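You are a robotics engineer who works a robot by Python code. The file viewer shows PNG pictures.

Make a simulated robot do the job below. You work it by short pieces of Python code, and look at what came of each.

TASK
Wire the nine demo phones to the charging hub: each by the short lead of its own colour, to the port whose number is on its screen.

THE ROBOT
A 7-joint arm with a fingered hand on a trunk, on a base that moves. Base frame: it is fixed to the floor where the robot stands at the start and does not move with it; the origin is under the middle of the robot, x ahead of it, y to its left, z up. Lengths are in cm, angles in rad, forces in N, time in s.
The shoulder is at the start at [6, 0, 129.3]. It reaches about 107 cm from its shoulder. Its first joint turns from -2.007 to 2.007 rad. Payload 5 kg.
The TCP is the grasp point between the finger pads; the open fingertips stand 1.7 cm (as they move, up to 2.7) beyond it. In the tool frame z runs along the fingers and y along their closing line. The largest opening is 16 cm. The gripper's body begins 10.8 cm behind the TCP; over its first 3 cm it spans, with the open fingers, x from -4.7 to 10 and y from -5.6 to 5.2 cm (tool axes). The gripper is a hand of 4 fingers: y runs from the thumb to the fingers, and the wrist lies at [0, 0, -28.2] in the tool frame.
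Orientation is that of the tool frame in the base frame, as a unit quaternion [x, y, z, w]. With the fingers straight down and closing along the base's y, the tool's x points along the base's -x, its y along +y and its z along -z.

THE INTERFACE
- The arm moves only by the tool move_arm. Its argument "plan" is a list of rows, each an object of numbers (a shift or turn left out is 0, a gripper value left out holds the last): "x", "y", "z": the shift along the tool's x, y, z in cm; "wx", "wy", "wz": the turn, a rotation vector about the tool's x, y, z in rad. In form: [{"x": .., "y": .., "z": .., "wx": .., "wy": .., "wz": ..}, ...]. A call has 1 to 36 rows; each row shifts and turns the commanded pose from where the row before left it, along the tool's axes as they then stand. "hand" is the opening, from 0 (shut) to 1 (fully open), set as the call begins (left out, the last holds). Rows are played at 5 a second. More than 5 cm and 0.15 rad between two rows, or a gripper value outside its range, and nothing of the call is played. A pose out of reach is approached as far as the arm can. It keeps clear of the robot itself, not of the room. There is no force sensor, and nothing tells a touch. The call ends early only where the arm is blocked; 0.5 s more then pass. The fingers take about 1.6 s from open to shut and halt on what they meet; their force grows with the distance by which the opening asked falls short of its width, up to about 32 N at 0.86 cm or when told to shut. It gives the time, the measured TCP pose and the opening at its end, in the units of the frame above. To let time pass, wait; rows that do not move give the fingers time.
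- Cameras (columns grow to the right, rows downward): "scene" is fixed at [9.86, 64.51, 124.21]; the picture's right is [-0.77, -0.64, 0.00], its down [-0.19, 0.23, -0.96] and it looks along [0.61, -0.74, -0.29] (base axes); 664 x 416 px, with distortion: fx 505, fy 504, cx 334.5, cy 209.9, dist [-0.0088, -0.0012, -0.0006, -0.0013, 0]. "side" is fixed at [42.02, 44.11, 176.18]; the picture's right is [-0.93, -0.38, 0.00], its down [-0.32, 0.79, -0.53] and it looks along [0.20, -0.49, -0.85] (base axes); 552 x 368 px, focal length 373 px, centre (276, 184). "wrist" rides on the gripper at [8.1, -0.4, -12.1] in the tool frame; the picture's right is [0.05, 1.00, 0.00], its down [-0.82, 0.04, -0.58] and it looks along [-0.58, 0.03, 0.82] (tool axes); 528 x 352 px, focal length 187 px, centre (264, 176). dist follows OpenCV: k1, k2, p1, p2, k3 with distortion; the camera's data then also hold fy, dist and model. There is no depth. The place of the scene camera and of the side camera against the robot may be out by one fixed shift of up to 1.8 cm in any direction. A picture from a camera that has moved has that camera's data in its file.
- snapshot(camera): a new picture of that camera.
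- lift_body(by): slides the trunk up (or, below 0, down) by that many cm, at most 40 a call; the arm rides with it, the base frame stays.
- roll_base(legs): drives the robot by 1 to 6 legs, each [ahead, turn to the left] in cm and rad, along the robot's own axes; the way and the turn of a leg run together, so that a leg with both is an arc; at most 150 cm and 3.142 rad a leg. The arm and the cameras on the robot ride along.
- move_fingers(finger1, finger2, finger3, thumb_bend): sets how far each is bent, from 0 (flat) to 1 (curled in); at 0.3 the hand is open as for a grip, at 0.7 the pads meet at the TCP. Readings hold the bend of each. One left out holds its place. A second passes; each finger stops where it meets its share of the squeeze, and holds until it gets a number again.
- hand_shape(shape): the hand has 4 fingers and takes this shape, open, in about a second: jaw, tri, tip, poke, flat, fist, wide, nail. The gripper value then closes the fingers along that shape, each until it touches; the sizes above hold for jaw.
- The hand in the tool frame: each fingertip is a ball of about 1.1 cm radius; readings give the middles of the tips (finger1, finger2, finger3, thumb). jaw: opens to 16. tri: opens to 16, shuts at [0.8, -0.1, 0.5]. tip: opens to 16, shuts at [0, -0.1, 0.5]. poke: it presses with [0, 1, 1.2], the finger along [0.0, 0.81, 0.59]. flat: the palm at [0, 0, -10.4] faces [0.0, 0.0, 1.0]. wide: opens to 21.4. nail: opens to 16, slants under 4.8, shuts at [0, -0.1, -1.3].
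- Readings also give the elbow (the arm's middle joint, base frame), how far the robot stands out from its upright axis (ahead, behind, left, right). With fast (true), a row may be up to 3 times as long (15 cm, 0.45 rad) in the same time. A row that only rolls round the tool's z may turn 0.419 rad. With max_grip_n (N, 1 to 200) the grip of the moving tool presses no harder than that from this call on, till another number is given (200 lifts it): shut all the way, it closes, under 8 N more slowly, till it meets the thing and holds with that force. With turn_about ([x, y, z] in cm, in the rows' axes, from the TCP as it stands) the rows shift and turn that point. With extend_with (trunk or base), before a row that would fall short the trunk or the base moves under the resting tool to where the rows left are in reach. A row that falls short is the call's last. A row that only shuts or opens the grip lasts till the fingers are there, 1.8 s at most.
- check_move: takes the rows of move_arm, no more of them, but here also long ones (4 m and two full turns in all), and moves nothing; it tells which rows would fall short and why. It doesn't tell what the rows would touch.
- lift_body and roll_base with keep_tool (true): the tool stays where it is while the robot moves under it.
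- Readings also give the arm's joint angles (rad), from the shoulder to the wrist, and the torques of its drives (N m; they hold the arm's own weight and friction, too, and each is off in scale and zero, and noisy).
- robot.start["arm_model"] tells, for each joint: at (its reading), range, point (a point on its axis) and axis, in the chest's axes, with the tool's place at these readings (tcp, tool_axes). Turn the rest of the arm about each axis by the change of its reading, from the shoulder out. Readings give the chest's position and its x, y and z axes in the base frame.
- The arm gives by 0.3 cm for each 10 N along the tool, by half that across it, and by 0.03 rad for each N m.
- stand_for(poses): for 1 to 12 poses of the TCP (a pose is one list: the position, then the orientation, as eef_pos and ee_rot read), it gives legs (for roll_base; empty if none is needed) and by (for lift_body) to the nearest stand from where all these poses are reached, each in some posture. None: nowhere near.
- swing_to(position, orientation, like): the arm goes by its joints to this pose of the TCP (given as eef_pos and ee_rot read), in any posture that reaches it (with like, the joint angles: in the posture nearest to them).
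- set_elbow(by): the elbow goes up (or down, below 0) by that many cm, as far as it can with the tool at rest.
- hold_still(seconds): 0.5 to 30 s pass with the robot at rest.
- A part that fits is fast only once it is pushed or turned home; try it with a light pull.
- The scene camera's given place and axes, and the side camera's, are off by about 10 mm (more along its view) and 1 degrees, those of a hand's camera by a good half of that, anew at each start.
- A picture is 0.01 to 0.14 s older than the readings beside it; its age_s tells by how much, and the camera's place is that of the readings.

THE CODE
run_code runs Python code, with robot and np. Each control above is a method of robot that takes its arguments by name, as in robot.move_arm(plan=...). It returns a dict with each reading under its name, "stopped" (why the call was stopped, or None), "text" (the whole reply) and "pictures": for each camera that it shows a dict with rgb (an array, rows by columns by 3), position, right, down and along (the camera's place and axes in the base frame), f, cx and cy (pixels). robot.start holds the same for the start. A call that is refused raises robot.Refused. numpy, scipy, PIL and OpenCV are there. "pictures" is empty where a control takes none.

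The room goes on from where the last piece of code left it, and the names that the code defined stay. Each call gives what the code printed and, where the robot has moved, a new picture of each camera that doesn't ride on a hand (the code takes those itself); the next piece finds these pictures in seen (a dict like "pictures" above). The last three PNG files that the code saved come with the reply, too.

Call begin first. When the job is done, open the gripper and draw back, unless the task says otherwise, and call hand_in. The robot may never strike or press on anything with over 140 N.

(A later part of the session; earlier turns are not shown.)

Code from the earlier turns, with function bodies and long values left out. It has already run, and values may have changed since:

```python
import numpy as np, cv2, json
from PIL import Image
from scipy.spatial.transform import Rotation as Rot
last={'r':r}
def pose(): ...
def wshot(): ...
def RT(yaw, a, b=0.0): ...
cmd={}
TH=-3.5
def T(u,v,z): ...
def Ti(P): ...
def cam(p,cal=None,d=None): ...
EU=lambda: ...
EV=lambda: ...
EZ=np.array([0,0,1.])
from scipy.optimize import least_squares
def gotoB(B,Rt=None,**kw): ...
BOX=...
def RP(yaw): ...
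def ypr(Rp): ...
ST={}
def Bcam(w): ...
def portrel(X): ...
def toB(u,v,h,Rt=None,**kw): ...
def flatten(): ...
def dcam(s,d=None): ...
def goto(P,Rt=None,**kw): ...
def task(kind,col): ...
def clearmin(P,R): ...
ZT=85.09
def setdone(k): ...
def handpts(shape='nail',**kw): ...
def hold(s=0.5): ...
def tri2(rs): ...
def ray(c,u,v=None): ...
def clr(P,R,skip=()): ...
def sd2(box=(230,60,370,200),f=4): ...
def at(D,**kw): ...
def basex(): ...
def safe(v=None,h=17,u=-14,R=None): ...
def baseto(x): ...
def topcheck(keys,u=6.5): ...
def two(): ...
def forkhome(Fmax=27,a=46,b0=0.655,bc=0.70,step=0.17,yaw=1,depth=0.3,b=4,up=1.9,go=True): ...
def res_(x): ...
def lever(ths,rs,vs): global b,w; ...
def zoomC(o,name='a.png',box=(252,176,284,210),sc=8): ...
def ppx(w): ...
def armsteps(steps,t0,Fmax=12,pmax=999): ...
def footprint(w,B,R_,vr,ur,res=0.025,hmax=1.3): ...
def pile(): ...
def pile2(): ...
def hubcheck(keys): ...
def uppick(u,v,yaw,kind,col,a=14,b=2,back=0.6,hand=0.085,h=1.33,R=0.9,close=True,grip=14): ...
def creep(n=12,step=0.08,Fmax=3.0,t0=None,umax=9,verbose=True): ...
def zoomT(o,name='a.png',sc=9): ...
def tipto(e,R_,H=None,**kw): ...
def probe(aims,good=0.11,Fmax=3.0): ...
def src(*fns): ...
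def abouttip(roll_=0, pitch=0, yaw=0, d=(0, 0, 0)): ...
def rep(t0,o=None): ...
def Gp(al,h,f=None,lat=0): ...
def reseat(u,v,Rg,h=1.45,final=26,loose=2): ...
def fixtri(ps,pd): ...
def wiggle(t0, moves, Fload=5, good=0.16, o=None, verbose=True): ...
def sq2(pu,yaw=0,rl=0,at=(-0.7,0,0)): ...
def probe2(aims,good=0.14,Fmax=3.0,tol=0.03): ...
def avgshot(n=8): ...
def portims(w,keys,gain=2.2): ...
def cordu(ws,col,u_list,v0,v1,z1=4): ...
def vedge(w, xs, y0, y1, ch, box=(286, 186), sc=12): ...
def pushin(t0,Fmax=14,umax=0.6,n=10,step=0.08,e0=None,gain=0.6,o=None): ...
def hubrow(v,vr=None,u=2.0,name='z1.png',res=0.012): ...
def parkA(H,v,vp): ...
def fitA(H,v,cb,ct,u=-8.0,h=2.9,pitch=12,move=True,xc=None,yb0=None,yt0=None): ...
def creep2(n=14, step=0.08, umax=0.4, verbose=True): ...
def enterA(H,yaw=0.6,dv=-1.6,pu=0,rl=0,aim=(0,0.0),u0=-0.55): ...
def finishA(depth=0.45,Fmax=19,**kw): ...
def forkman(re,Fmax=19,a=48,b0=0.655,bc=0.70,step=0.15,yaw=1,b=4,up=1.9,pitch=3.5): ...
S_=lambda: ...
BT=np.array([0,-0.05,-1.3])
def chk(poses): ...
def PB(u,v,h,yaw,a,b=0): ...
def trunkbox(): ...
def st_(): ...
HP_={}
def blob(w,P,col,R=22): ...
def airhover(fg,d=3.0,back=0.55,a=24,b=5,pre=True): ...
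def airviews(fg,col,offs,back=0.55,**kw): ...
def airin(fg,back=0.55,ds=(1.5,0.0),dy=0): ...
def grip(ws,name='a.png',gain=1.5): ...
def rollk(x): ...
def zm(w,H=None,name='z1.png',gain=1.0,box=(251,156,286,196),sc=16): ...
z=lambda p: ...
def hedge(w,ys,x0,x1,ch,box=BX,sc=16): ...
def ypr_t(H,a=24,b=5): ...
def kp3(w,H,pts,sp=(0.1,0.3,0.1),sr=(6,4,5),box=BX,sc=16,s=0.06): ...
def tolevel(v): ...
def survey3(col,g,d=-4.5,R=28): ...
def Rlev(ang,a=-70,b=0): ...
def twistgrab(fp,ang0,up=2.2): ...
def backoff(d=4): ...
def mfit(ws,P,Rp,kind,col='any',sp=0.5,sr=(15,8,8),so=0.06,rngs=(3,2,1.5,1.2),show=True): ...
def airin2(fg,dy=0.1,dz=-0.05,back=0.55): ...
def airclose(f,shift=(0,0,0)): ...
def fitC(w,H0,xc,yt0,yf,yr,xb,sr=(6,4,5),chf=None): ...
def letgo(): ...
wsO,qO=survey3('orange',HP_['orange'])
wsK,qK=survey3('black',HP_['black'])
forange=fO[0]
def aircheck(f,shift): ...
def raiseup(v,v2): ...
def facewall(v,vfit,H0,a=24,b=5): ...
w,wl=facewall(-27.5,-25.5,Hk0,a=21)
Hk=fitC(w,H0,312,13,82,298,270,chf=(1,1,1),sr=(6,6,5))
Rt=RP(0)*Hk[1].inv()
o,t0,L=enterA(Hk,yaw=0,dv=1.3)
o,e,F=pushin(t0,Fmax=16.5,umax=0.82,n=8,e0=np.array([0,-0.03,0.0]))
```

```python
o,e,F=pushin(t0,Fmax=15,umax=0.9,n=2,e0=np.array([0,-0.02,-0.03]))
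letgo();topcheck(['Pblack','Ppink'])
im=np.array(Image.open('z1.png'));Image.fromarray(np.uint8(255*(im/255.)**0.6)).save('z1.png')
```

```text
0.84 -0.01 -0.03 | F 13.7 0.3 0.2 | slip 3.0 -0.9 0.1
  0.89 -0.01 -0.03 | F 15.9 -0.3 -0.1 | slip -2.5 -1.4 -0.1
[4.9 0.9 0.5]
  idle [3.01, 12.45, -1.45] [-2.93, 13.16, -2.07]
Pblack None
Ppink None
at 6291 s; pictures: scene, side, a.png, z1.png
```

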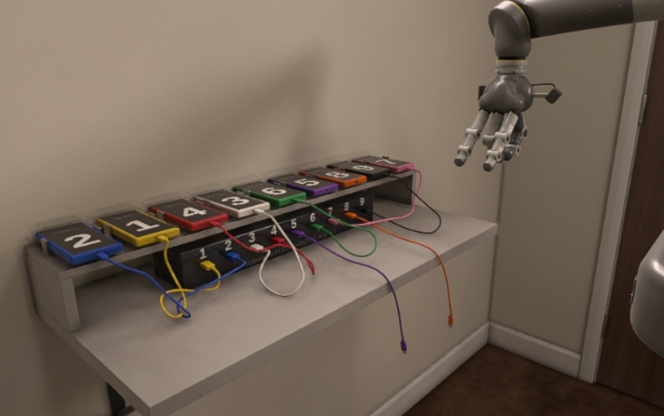

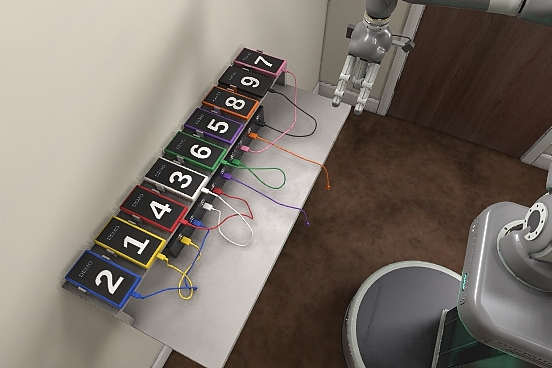

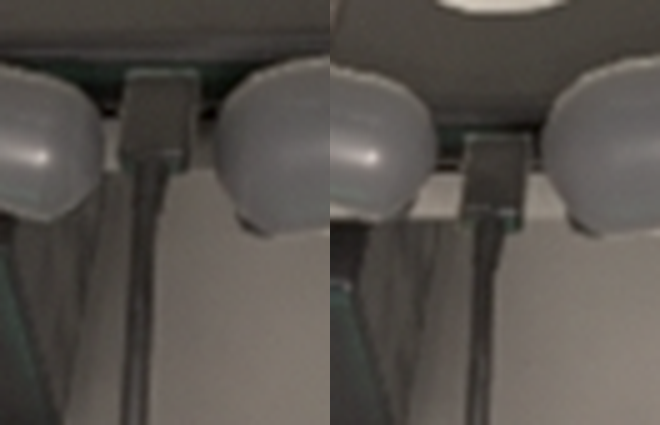

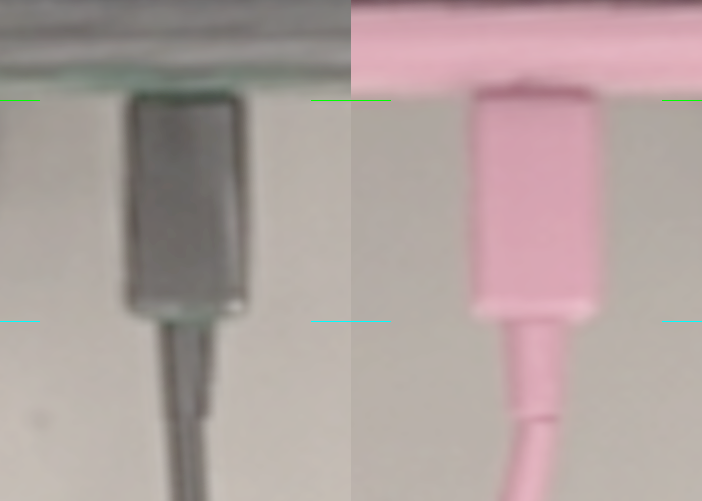

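```python
setdone('Pblack')
s=seen['side'];c=dcam(s)
for p in[(385,115),(480,152),(520,165),(330,95)]:
    o_,d=ray(c,*p);X=o_-d*o_[2]/d[2];print(p,X.round(0))
Image.fromarray(np.vstack([np.hstack([x['rgb'][:200] for x in (wsO[1],wsO[3])]),np.hstack([x['rgb'][:200] for x in (wsK[2],wsK[3])])])).resize((1584,600),Image.BICUBIC).save('a.png')
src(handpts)
```

```text
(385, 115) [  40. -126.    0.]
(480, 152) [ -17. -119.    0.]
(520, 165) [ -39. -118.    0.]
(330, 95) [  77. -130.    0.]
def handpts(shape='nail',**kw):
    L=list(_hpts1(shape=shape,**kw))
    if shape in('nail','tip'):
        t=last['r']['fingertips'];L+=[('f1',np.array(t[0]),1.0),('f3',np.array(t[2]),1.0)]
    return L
at 6291 s; pictures: a.png
```

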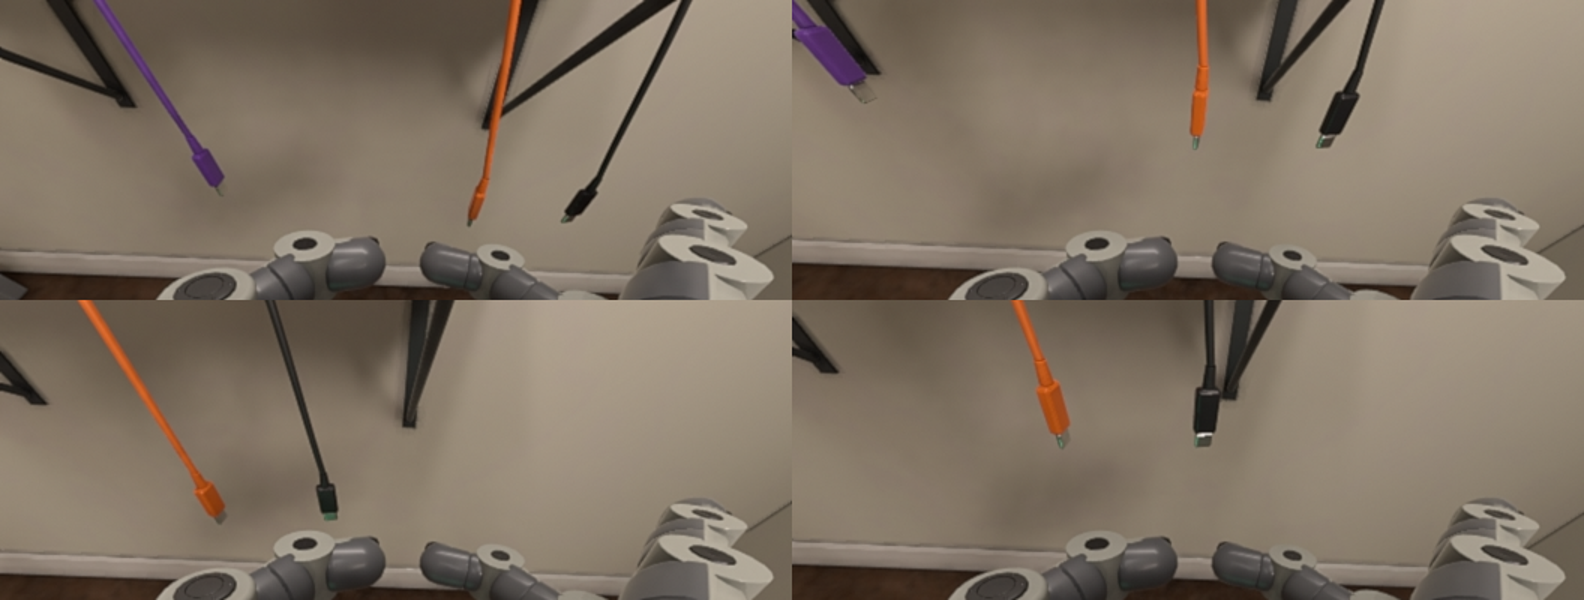

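```python
ft=tri2([ray(cam(wsO[1]),487/1.5,128/1.5),ray(cam(wsO[3]),471/1.5,99/1.5),ray(cam(wsK[2]),409/1.5,127/1.5),ray(cam(wsK[3]),438/1.5,99/1.5)]);print(ft.round(1))
def onv(w,p,v):
    o_,d=ray(cam(w),*p);t=(v-Ti(o_)[1])/(d@EV());return (Ti(o_+d*t)-[0,0,ZT]).round(1)
for p in[(510,112),(580,60),(660,3)]: print(onv(wsO[1],(p[0]/1.5,p[1]/1.5),ft[1]))
print(set(l[0] for l in handpts()))
```

```text
[ 18.  -35.6 -30.7]
[ 10.2 -35.6 -24. ]
[ -2.4 -35.6 -13. ]
[ -9.  -35.6  -7.5]
{'thumb', 'f3', 'f2', 'wrist', 'f1', 'palm', 'cam'}
at 6291 s; pictures: none, as the robot has not moved
```

```python
BOX['brk1']=(-18.5,18,-36.6,-34.6,ZT-4,ZT-2);BOX['brk2']=(-14,-8,-36.6,-34.6,ZT-9,ZT-2);BOX['brk3']=(-8,2,-36.6,-34.6,ZT-18,ZT-2)
tolevel(-24);task('C','orange')
ws,q=survey3('orange',HP_['orange'])
fo=mfit(ws,T(q[0]+0.05,q[1],ZT+q[2]-0.5),forange[1],'C',sr=(20,8,8),rngs=(3,3,2.5,2,1.5,1.2))
toB(-31,-24,-14,step=2)
P,Rp=fo;Rg=Rp*RT(0,24,5)
r=chk([(T(-31,-26,ZT-14)-Rlev(-40).apply(BT),Rlev(-40)),(P+Rp.apply([-0.55,0,6])-3*EU()-Rg.apply(BT),Rg),(P+Rp.apply([-0.55,0,0])-Rg.apply(BT),Rg)])
print(clr(P+Rp.apply([-0.55,0,0])-Rg.apply(BT),Rg),clearmin(P+Rp.apply([-0.55,0,0])-Rg.apply(BT),Rg))
```

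```text
[-33.2 -23.7  72.9] [0.501, 1.344, -0.094, 2.007, 0.072, -1.785, 2.112] [21.67, -19.21, 120.91] 115.54
  idle [2.95, 12.46, -1.49] [-3.01, 12.67, -1.7]
  blob [-23.78 -21.89 -14.04]
  mfit [-23.73 -21.84 -14.61] twist,pitch,yaw [-79.3  -2.5   0. ] n [33, 36, 39, 58] off 0.09 dil [-0.2 -0.3 -0.1 -0.4] cost 0.078
would fall short: row 3 (row 3: joint 7 at its end (1 is at the shoulder); short by 4.8 cm and 0.017 rad; another posture of the arm reaches the last pose; with extend_with the robot looks for a place from which the rows are in reach)
fingertips at the last pose, as now bent (base frame): [[63.5, -23.4, 73.2], [53.1, -20.8, 70.8], [62.7, -26.0, 67.9], [49.3, -19.7, 71.0]]
{'table/cam': 0.57} (np.float64(0.5738248972691964), 'cam/table')
at 6323 s; pictures: scene, side, z1.png
```

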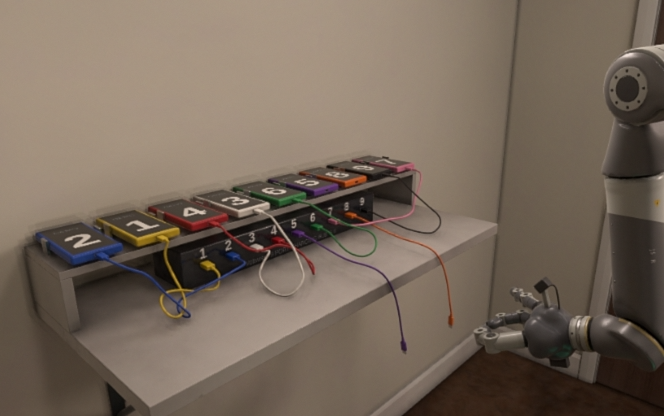

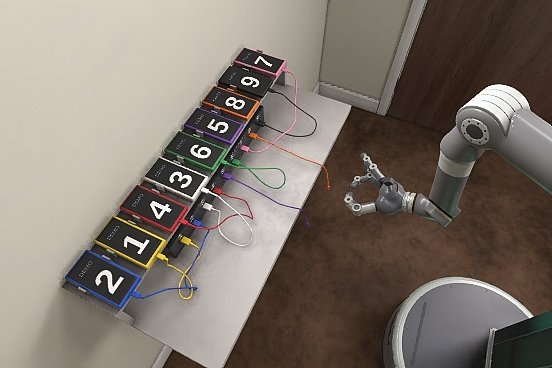

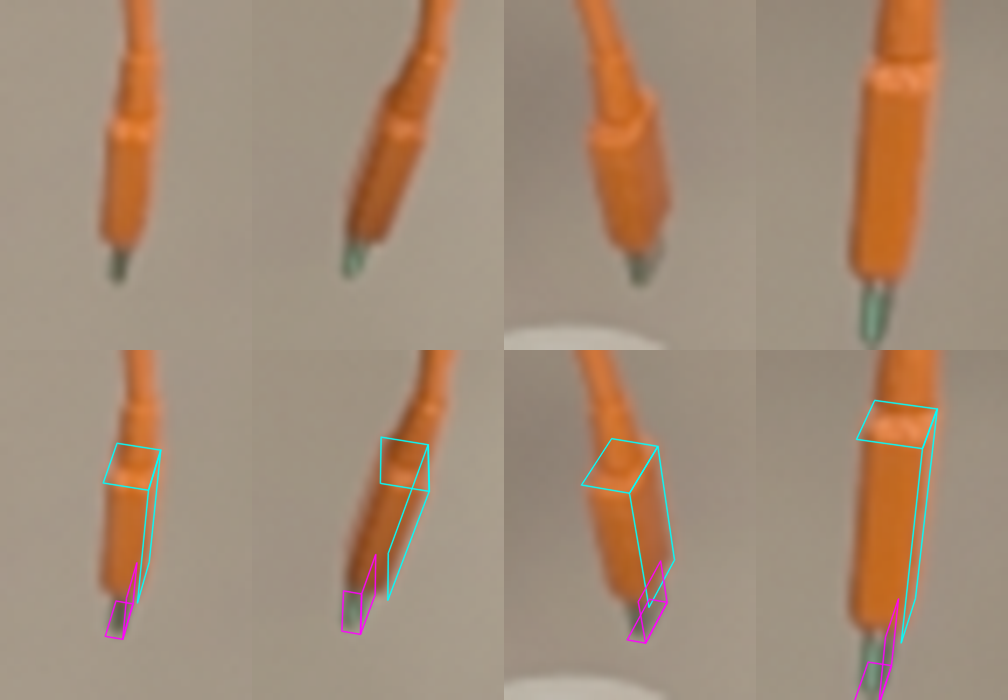

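```python
AM=robot.start['arm_model'];Q0=np.array(AM['at']);RG=np.array(AM['range'])
def fkq(q):
    R=Rot.identity();t=np.zeros(3);pts=[]
    for i in range(7):
        p=np.array(AM['point'][i]);a=np.array(AM['axis'][i]);a=a/np.linalg.norm(a);pts.append(R.apply(p)+t)
        Ri=Rot.from_rotvec(a*(q[i]-Q0[i]));t=R.apply(p-Ri.apply(p))+t;R=R*Ri
    return R.apply(AM['tcp'])+t,R*Rot.from_matrix(np.array(AM['tool_axes']).T),np.array(pts)
def ikq(P,R,chest,q0):
    def f(q):
        p,r,_=fkq(q);return np.concatenate([(p+chest-P),30*(r*R.inv()).as_rotvec(),0.15*(q-q0)])
    q=least_squares(f,q0).x;return q,np.linalg.norm(f(q)[:6]),fkq(q)[2]+chest
q0=np.array(last['r']['joint angles']);ch=np.array(last['r']['chest position']);print(fkq(q0)[0]+ch,pose()[0])
Pg_=P+Rp.apply([-0.55,0,0])-Rg.apply(BT)
for bx in(-18,-8,2,10):
    for cz in(115.5,124,132):
        q=q0.copy()
        for s in np.linspace(0,1,5):
            q,err,pts=ikq(Pg_-(1-s)*8*EU(),Rlev(0)*Rot.from_rotvec((Rlev(0).inv()*Rg).as_rotvec()*s),np.array([bx,0,cz]),q)
        print(bx,cz,q.round(2),round(err,2),'elbow',pts[3].round(0),'wrist',(Ti(pts[5])-[0,0,ZT]).round(0))
```

```text
[ 45.49 -20.84  70.69] [ 45.04 -22.08  70.78]
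-18 115.5 [ 0.57  1.86 -0.51  0.35 -0.89 -2.06  3.16] 0.01 elbow [ 17. -21. 101.] wrist [-30. -45.  -3.]
-18 124 [ 0.59  2.02 -0.64  0.2  -0.82 -1.92  3.08] 2.76 elbow [ 14. -21. 104.] wrist [-33. -44.  -1.]
-18 132 [ 0.58  2.11 -0.75  0.2  -0.76 -1.77  2.95] 5.93 elbow [ 13. -20. 110.] wrist [-35. -42.   2.]
-8 115.5 [ 0.46  1.61 -0.55  1.05 -0.87 -2.14  2.77] 0.0 elbow [ 32. -19. 111.] wrist [-30. -45.  -3.]
-8 124 [ 0.52  1.86 -0.6   0.72 -0.79 -2.1   2.83] 0.0 elbow [ 28. -20. 110.] wrist [-30. -45.  -3.]
-8 132 [ 0.67  2.16 -0.75  0.2  -0.74 -1.96  2.95] 1.5 elbow [ 20. -21. 108.] wrist [-31. -44.  -2.]
2 115.5 [ 0.43  1.56 -0.63  1.37 -0.83 -2.24  2.56] 0.0 elbow [ 42. -18. 113.] wrist [-30. -45.  -3.]
2 124 [ 0.47  1.78 -0.65  1.13 -0.75 -2.21  2.59] 0.0 elbow [ 40. -19. 113.] wrist [-30. -45.  -3.]
2 132 [ 0.55  2.02 -0.7   0.77 -0.69 -2.14  2.66] 0.0 elbow [ 35. -20. 113.] wrist [-30. -45.  -3.]
10 115.5 [ 0.44  1.58 -0.7   1.54 -0.81 -2.33  2.42] 0.0 elbow [ 50. -19. 112.] wrist [-30. -45.  -3.]
10 124 [ 0.47  1.78 -0.69  1.32 -0.73 -2.29  2.44] 0.0 elbow [ 48. -19. 113.] wrist [-30. -45.  -3.]
10 132 [ 0.53  1.99 -0.72  1.03 -0.66 -2.23  2.5 ] 0.0 elbow [ 44. -20. 114.] wrist [-30. -45.  -3.]
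at 6323 s; pictures: none, as the robot has not moved
```

```python
toB(-31,-26,-14.5,Rlev(-42),step=1.5,rstep=0.1);st_();rollk(14);st_()
r=chk([(P+Rp.apply([-0.55,0,6])-3*EU()-Rg.apply(BT),Rg),(P+Rp.apply([-0.55,0,0])-Rg.apply(BT),Rg)])
gotoB(P+Rp.apply([-0.55,0,6])-3*EU(),Rg,step=1.2,rstep=0.08,pad=1);st_();hold()
w=wshot();Image.fromarray(cv2.resize(w['rgb'],None,fx=2,fy=2,interpolation=cv2.INTER_CUBIC)).save('a.png');Image.fromarray(sd2((280,90,430,240),5)).save('z2.png')
```

```text
[-31.1 -25.9  70.5] [0.508, 1.51, -0.407, 1.419, -0.656, -1.861, 2.506] [21.07, -20.58, 114.26] 115.44
  rollk None -3.19
   [-30.7 -25.7  70.5] [0.614, 1.494, -0.457, 1.691, -0.661, -2.059, 2.335] [33.13, -24.31, 115.26] 115.79
every row is in reach
fingertips at the last pose, as now bent (base frame): [[63.6, -23.5, 73.3], [53.1, -20.9, 70.9], [62.8, -26.0, 67.9], [49.4, -19.7, 71.2]]
   [-27.8 -27.7  71.1] [0.59, 1.597, -0.545, 1.129, -0.997, -2.187, 2.651] [33.07, -23.82, 111.5] 116.09
at 6330 s; pictures: scene, side, a.png, z2.png
```

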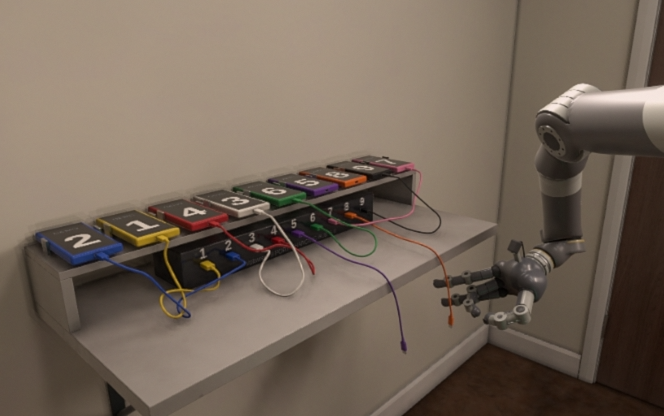

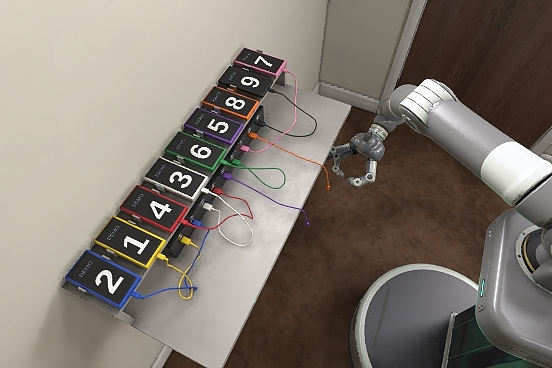

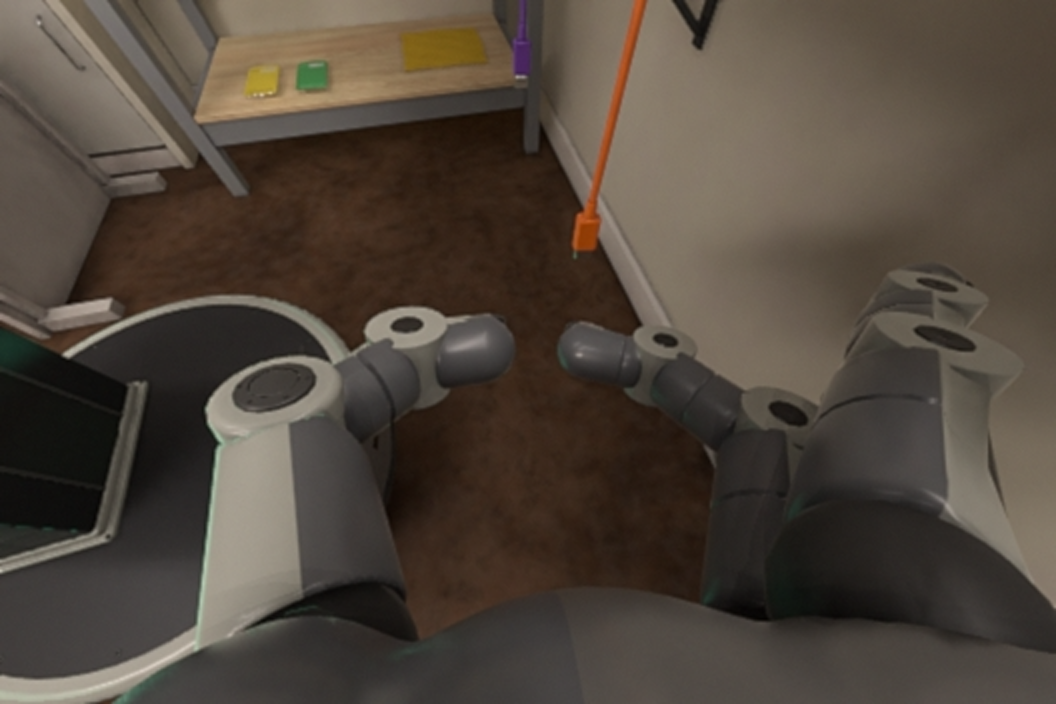

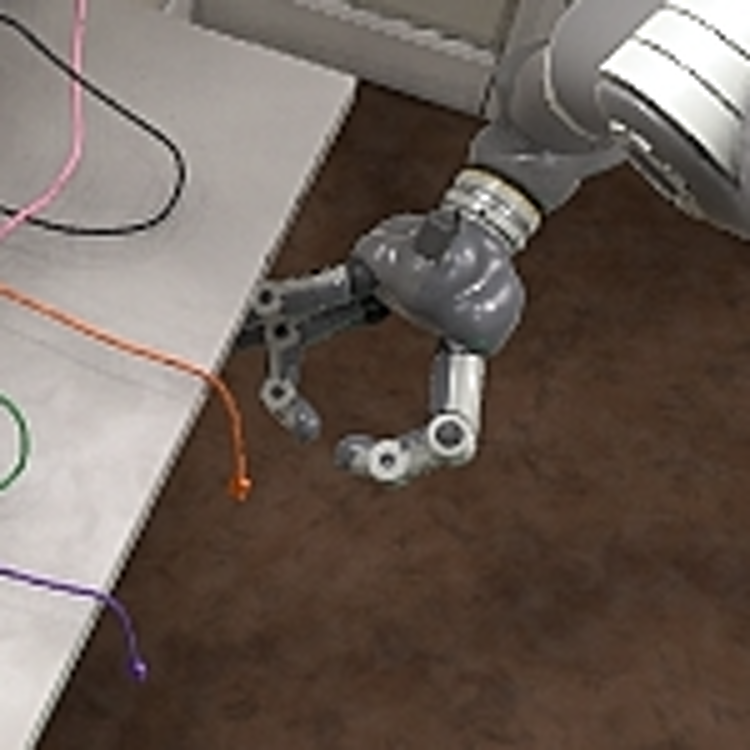

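```python
ws,q=airviews(fo,'orange',[(0,-5.5,4.5),(5,-1,4.5),(0,-1.5,6.5),(-0.55,0,3)])
fg=mfit(ws,fo[0],fo[1],'C',sp=0.4,sr=(10,6,6),rngs=(4,3,2.5,2,1.5,1.2));st_()
```

```text
blob [-23.72 -21.51 -14.49]
  mfit [-23.85 -21.82 -14.5 ] twist,pitch,yaw [-82.7  -2.4   2.6] n [40, 67, 39, 38] off 0.11 dil [0.2 0.5 0.4 0.6] cost 0.102
   [-24.4 -24.7  71.1] [0.531, 1.607, -0.522, 1.112, -0.981, -2.128, 2.663] [34.63, -21.77, 112.31] 116.98
at 6337 s; pictures: scene, side, z1.png
```

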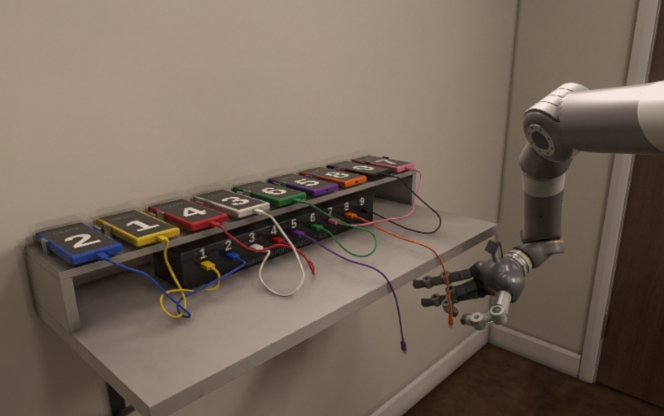

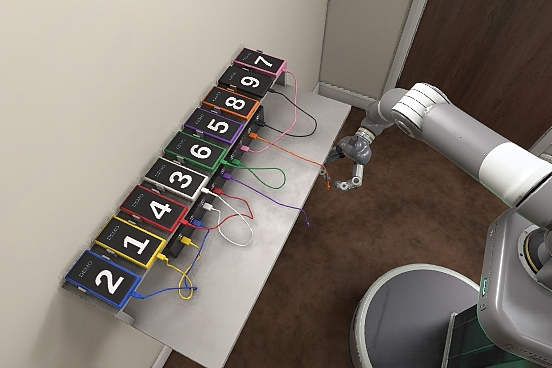

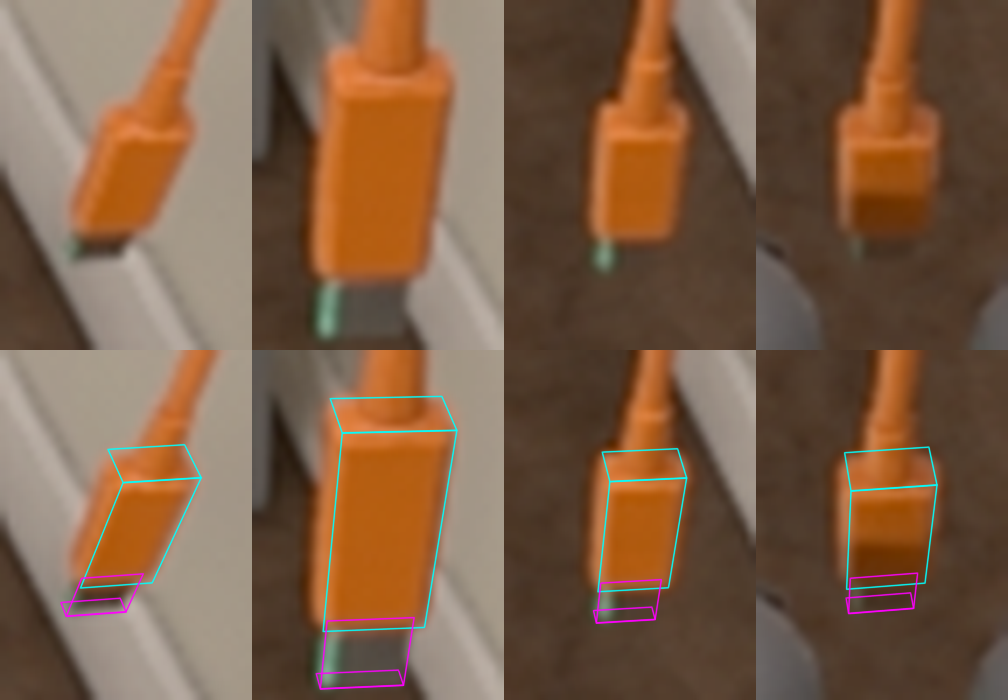

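```python
fg=(fg[0],fo[1]*Rot.from_rotvec(0.4*(fo[1].inv()*fg[1]).as_rotvec()))
f=airin2(fg,dy=0.05,dz=-0.03,back=0.58)
```

```text
B in plug frame [-0.44 -0.07  2.95] [0.527, 1.606, -0.529, 1.094, -0.995, -2.135, 2.67]
  B [-0.57 -0.    1.63]
  B [-0.55  0.07 -0.1 ]
  refit [-0.    0.04  0.02 -2.47 -0.9  -1.75] 38 B [-0.55  0.02 -0.11]
at 6345 s; pictures: scene, side, a.png
```

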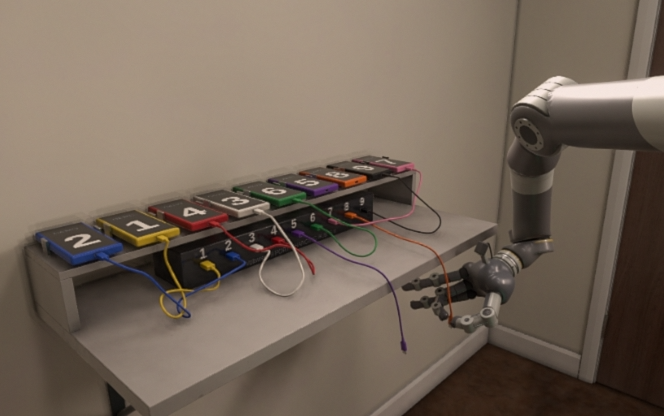

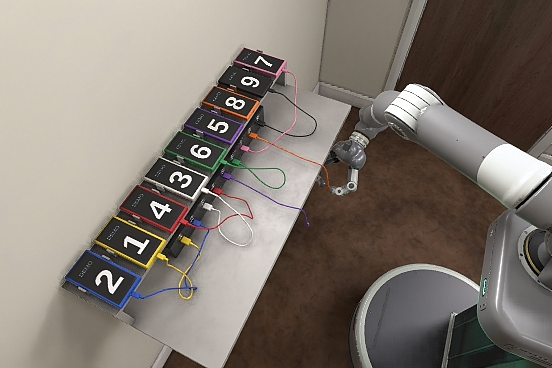

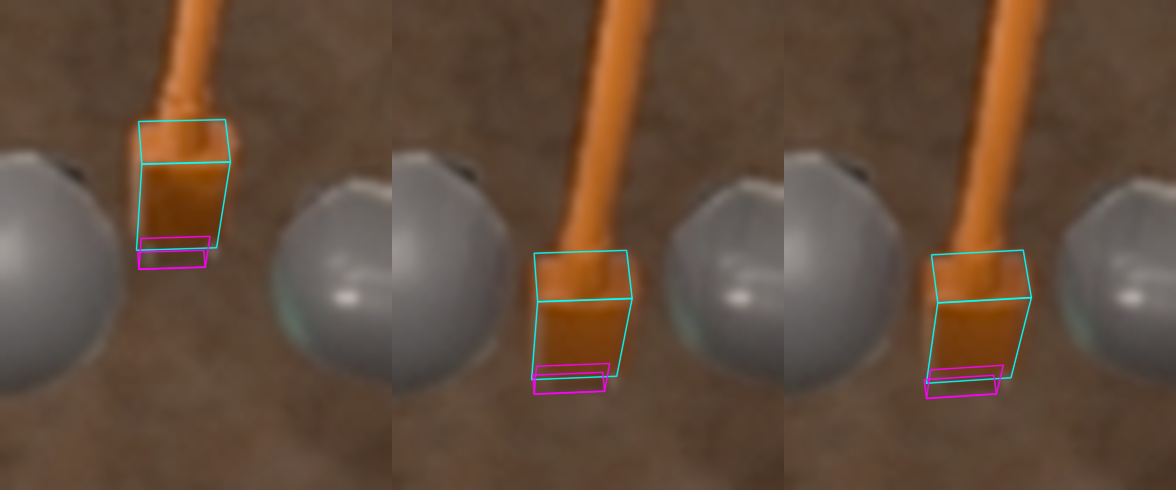

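```python
Ho0,W0=airclose(f)
```

```text
B [-0.55  0.02 -0.11]
[[3.0, 11.02, -0.3], [0.02, 1.25, -1.09], [-3.09, 11.01, -0.55], [0.05, -1.72, -1.41]]
  idle [3.03, 11.86, -0.9] [-2.97, 12.4, -1.38]
[[3.03, 11.86, -0.9], [0.02, 1.22, -1.19], [-2.97, 12.4, -1.38], [0.07, -1.58, -1.54]]
[-0.56 -0.08 -1.14] [-2.4 -1.  -1.5]
at 6353 s; pictures: scene, side, a.png
```

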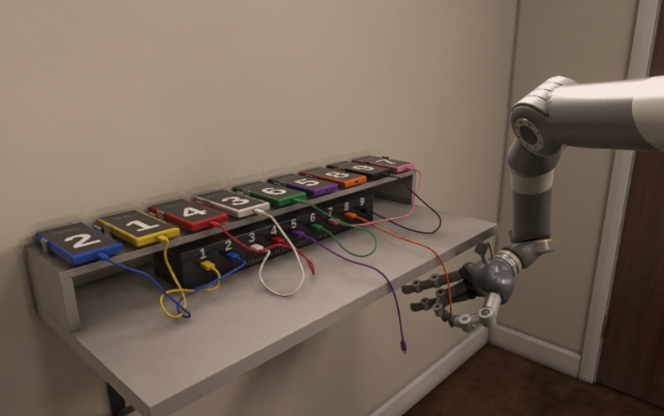

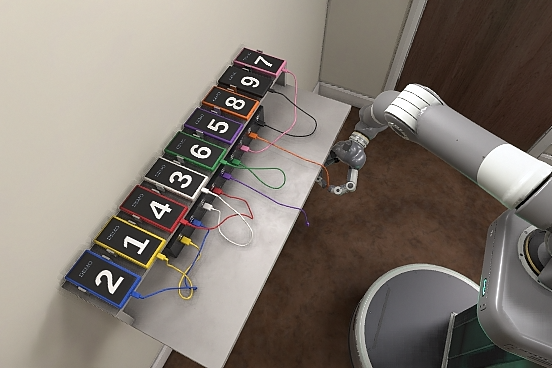

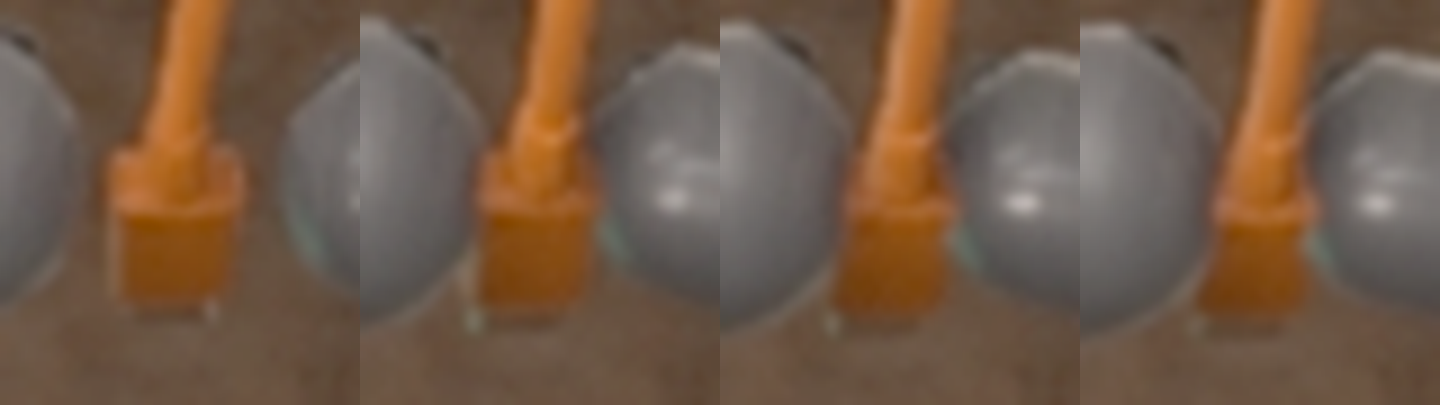

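```python
ST['H']=Ho0
def unright(v):
    goto(cmd['P']-2.0*EU()+1.2*EZ,step=0.8,pad=0)
    toB(-27.5,v,-11.5,Rlev(-55,-66),step=1,rstep=0.08);toB(-28.5,v,-10.5,Rlev(-30,-66),step=1,rstep=0.08,pad=1);st_()
    rollk(-18-basex());st_()
    for q in [(-28.5,v,-9.5,-178,-62),(-29,v,-5,-180,-45)]: toB(*q[:3],RT(TH+q[3],q[4]),step=1.2,rstep=0.08)
    st_()
def raise2(v,v2):
    w1=wshot()
    for q in [(-29,v,1,-180,-20),(-27,v,8,-170,14),(-24,v2,12,-130,20)]:
        toB(*q[:3],RT(TH+q[3],q[4],3),step=1.2,rstep=0.08);st_()
    Image.fromarray(np.hstack([w1['rgb'],wshot()['rgb']])).save('a.png')
unright(-21.5);raise2(-21,-20)
```

```text
[-28.5 -21.7  74.5] [0.503, 1.351, -0.396, 1.984, -0.494, -1.913, 2.211] [35.04, -20.46, 121.92] 117.21
  rollk None -17.45
   [-28.  -21.7  74.6] [0.358, 1.344, -0.368, 1.707, -0.496, -1.66, 2.375] [23.83, -15.24, 121.56] 116.62
   [-29.2 -21.5  80. ] [0.096, 0.935, -0.361, 2.094, -0.335, -0.899, 2.265] [21.32, -5.05, 135.66] 115.79
   [-29.1 -20.9  86. ] [0.763, 0.775, 0.532, 1.911, -1.141, 0.372, 2.059] [10.73, -18.92, 140.95] 115.84
   [-27.1 -21.   92.8] [0.56, 0.976, 0.56, 1.236, -1.054, 1.56, 1.068] [18.19, -16.53, 134.53] 115.84
   [-24. -20.  97.] [0.443, 0.951, 0.548, 1.182, -1.255, 1.651, 0.464] [19.29, -12.72, 135.38] 115.85
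at 6370 s; pictures: scene, side, a.png
```

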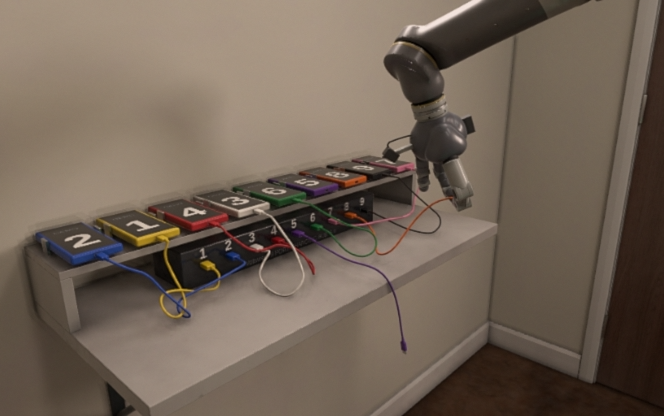

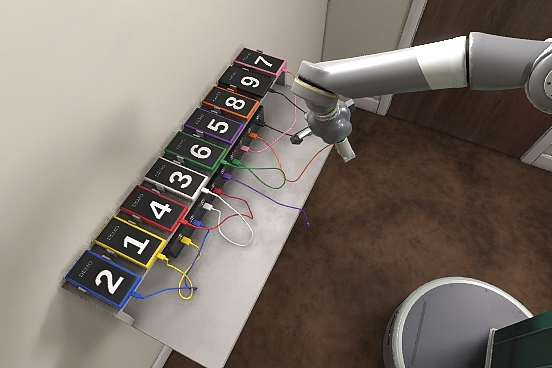

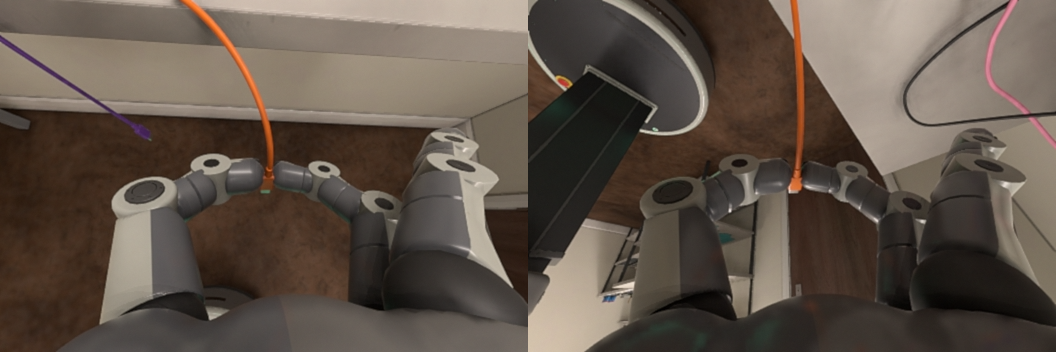

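```python
w,wl=facewall(-20.5,-21.0,Ho0,a=22)
```

```text
[-19.  -20.6  98. ] [0.852, 0.976, 1.056, 1.532, -1.628, 1.201, -0.492] [12.58, -23.05, 135.72] 115.65
  rollk None 0.74
   [-18.3 -20.8  98.4] [1.527, 1.393, 1.67, 2.169, -2.103, 1.482, -0.97] [11.35, -38.19, 123.15] 115.76
[-0.15  0.09  0.05] ['H5', 'Ppurple', 'Porange']
at 6388 s; pictures: scene, side, z1.png, a.png
```

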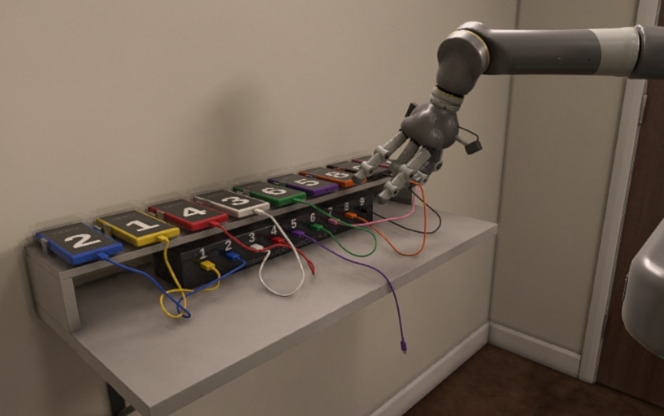

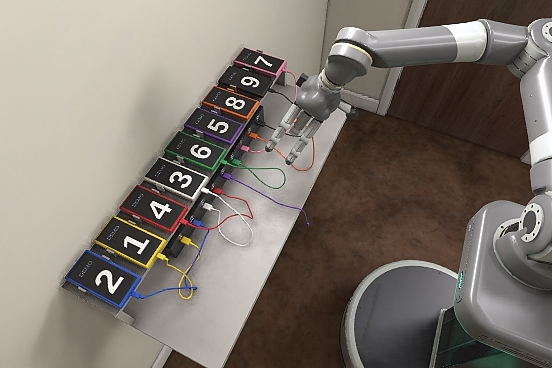

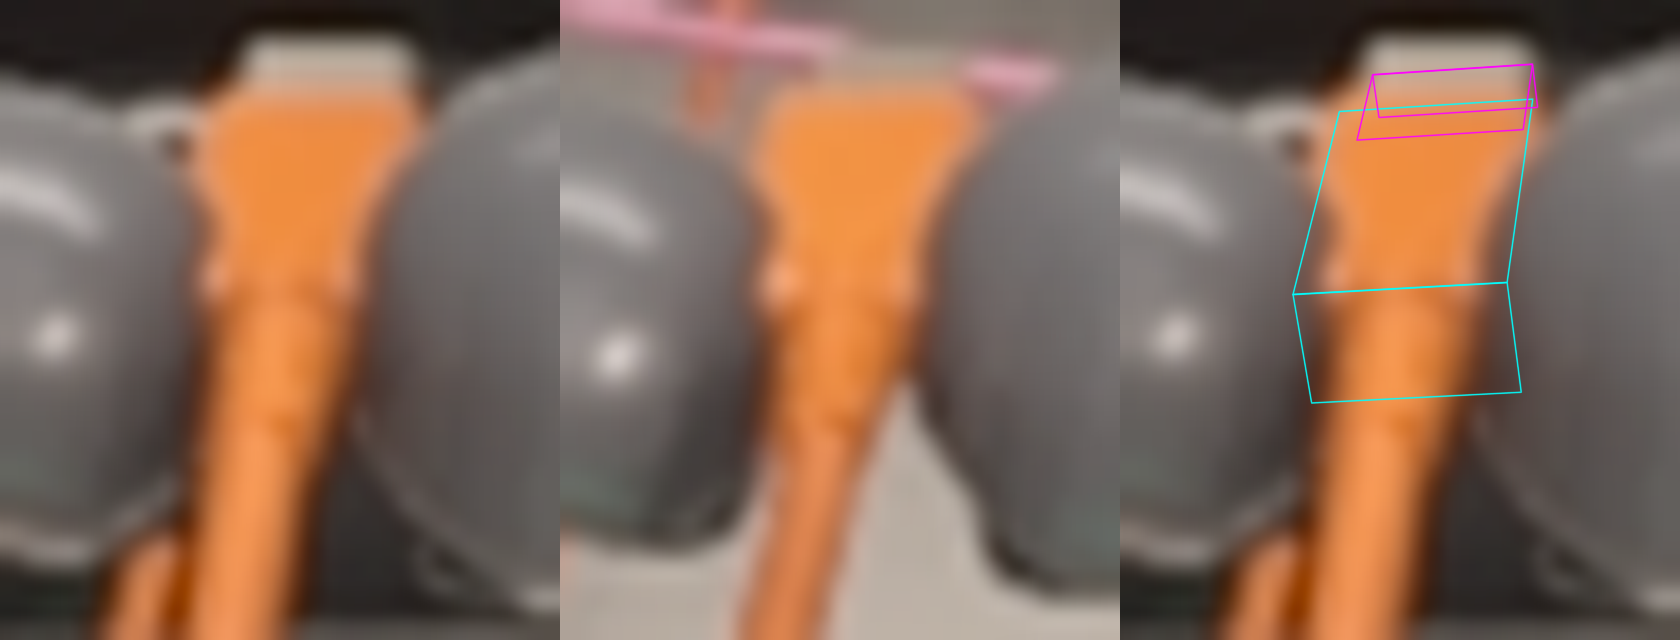

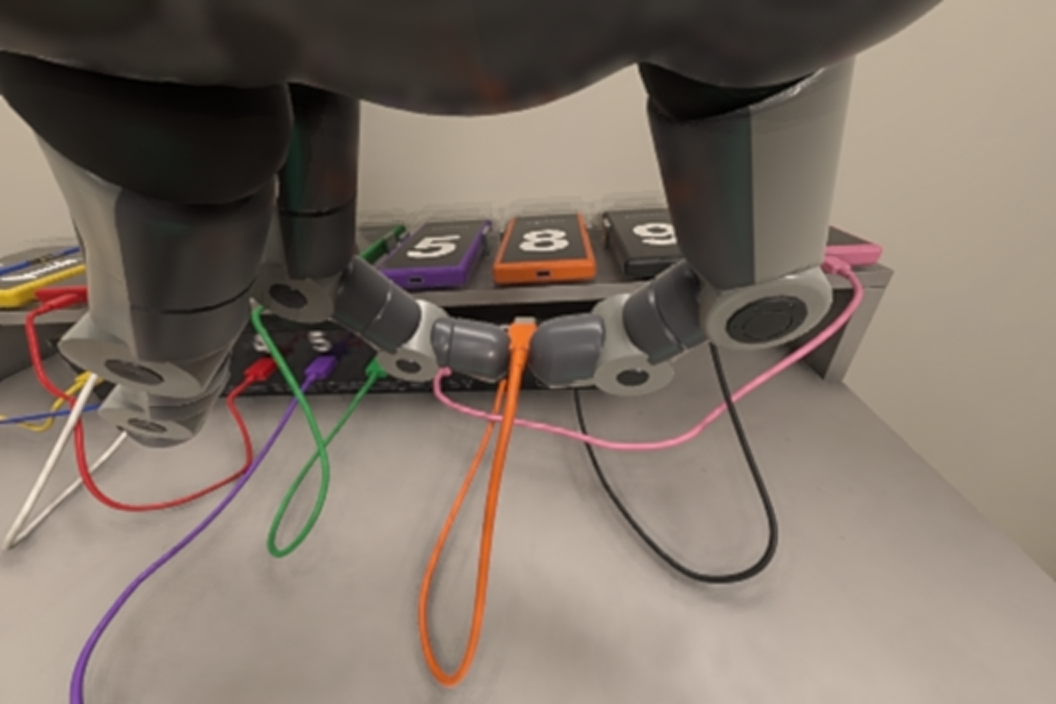

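```python
print(last['r']['fingertips']);flatten();flatten();w=avgshot(10);ST['wb']=w
H0=(Ho0[0],RT(0,24,5).inv()*Rot.from_euler('xyz',[0,-4,-2],degrees=True))
Ho=fitC(w,H0,328,38,95,290,282,chf=(1,0,-1),sr=(6,6,5))
Rt=RP(0)*Ho[1].inv();print(np.round(ypr(Rt*RT(0,0).inv()),1));task('C','orange')
print(clr(ST['port']+0.72*EU()-Rt.apply(Ho[0]+Ho[1].apply([1.56,0,0])),Rt))
```

```text
[[2.96, 11.89, -0.84], [0.0, 1.22, -1.3], [-3.03, 12.61, -1.6], [0.0, -1.56, -1.46]]
  idle [3.07, 12.5, -1.5] [-3.03, 12.61, -1.6]
  idle [3.07, 12.5, -1.5] [-3.03, 12.61, -1.6]
  tip [41.2 41.2 41.  40.9 40.9 41.  40.9 41.2 41.3] slope 0.02
  sides 245.8 410.7
  front 95.1
  kp dx [0.03 0.01 0.05] rpy [ 1.6 -4.9 -2.1] res [-0.   -0.   -0.    0.17 -0.07  0.  ]
   [-0.61 -0.06 -1.17]
[ 0.4 19.   3.7]
{'shelf/thumb': 0.64, 'phones/thumb': 0.18}
at 6390 s; pictures: scene, side, z1.png
```

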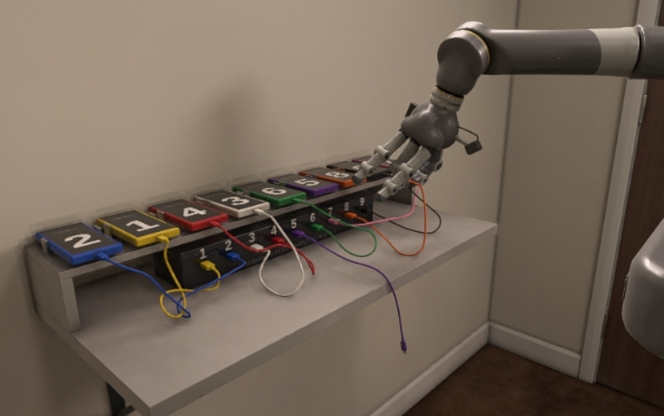

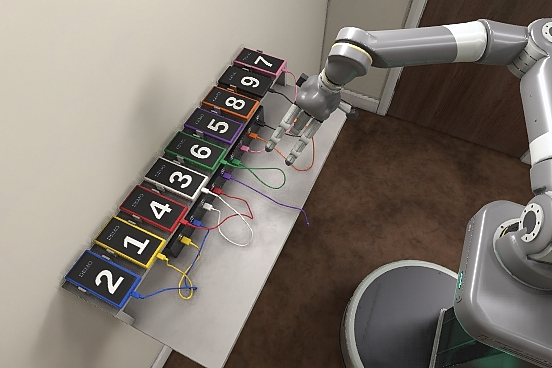

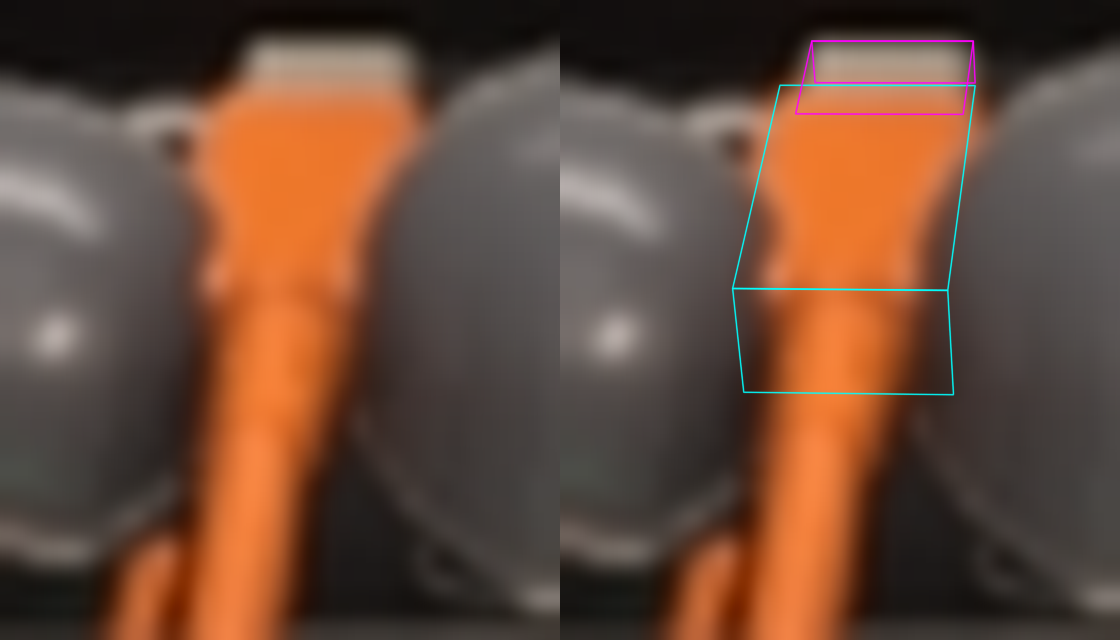

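```python
ST['H']=Ho;ST['wb']=w
tipto((-6,-1.3,1.6),Rt,step=1.0)
o,t0,L=enterA(Ho,yaw=0,dv=-1.3);print(portrel(Bcam(o[-1])).round(2),o[-1].get('ob'))
```

```text
sq [-1.99 -1.35  0.15] [-0.3 -0.1  0. ] tool [ 0.2 18.9  3.7] {'phones/f3': 0.36}
  sq [-0.95 -1.32 -0.07] [-0.3 -0.2  0. ] tool [ 0.1 18.8  3.8] {'phones/f3': 0.14}
  fine M [-0.66 -1.35  0.04]
   [-0.54 -1.34 0.06|1] [-0.48 -1.35 0.06|1] [-0.34 -1.34 0.06|1] [-0.26 -1.34 0.06|2] [-0.17 -1.33 0.06|2] [-0.08 -1.33 0.07|1] [-0.01 -1.32 0.06|1] [0.00 -1.32 0.03|4] [0.02 -1.32 0.01|4] [0.02 -1.33 0.01|4]
  fine Mmmmmlllll [-0.3  -0.04 -0.01]
   [-0.19 -0.04 -0.09|1] [-0.12 -0.04 -0.06|-1] [-0.08 -0.04 -0.04|0] [0.02 -0.03 -0.04|2] [0.08 -0.03 -0.08|2] [0.09 -0.03 -0.08|4] [0.11 -0.03 -0.10|4]
  slip [-0.7 -0.3 -0.1] [-0.3 -0.1  0. ] {'shelf/thumb': 1.17, 'phones/f3': 0.11}
[-2.07 -0.03 -0.11] ['H6', 'H7', 'Dorange', 'H8', 'H9']
at 6417 s; pictures: scene, side, a.png
```

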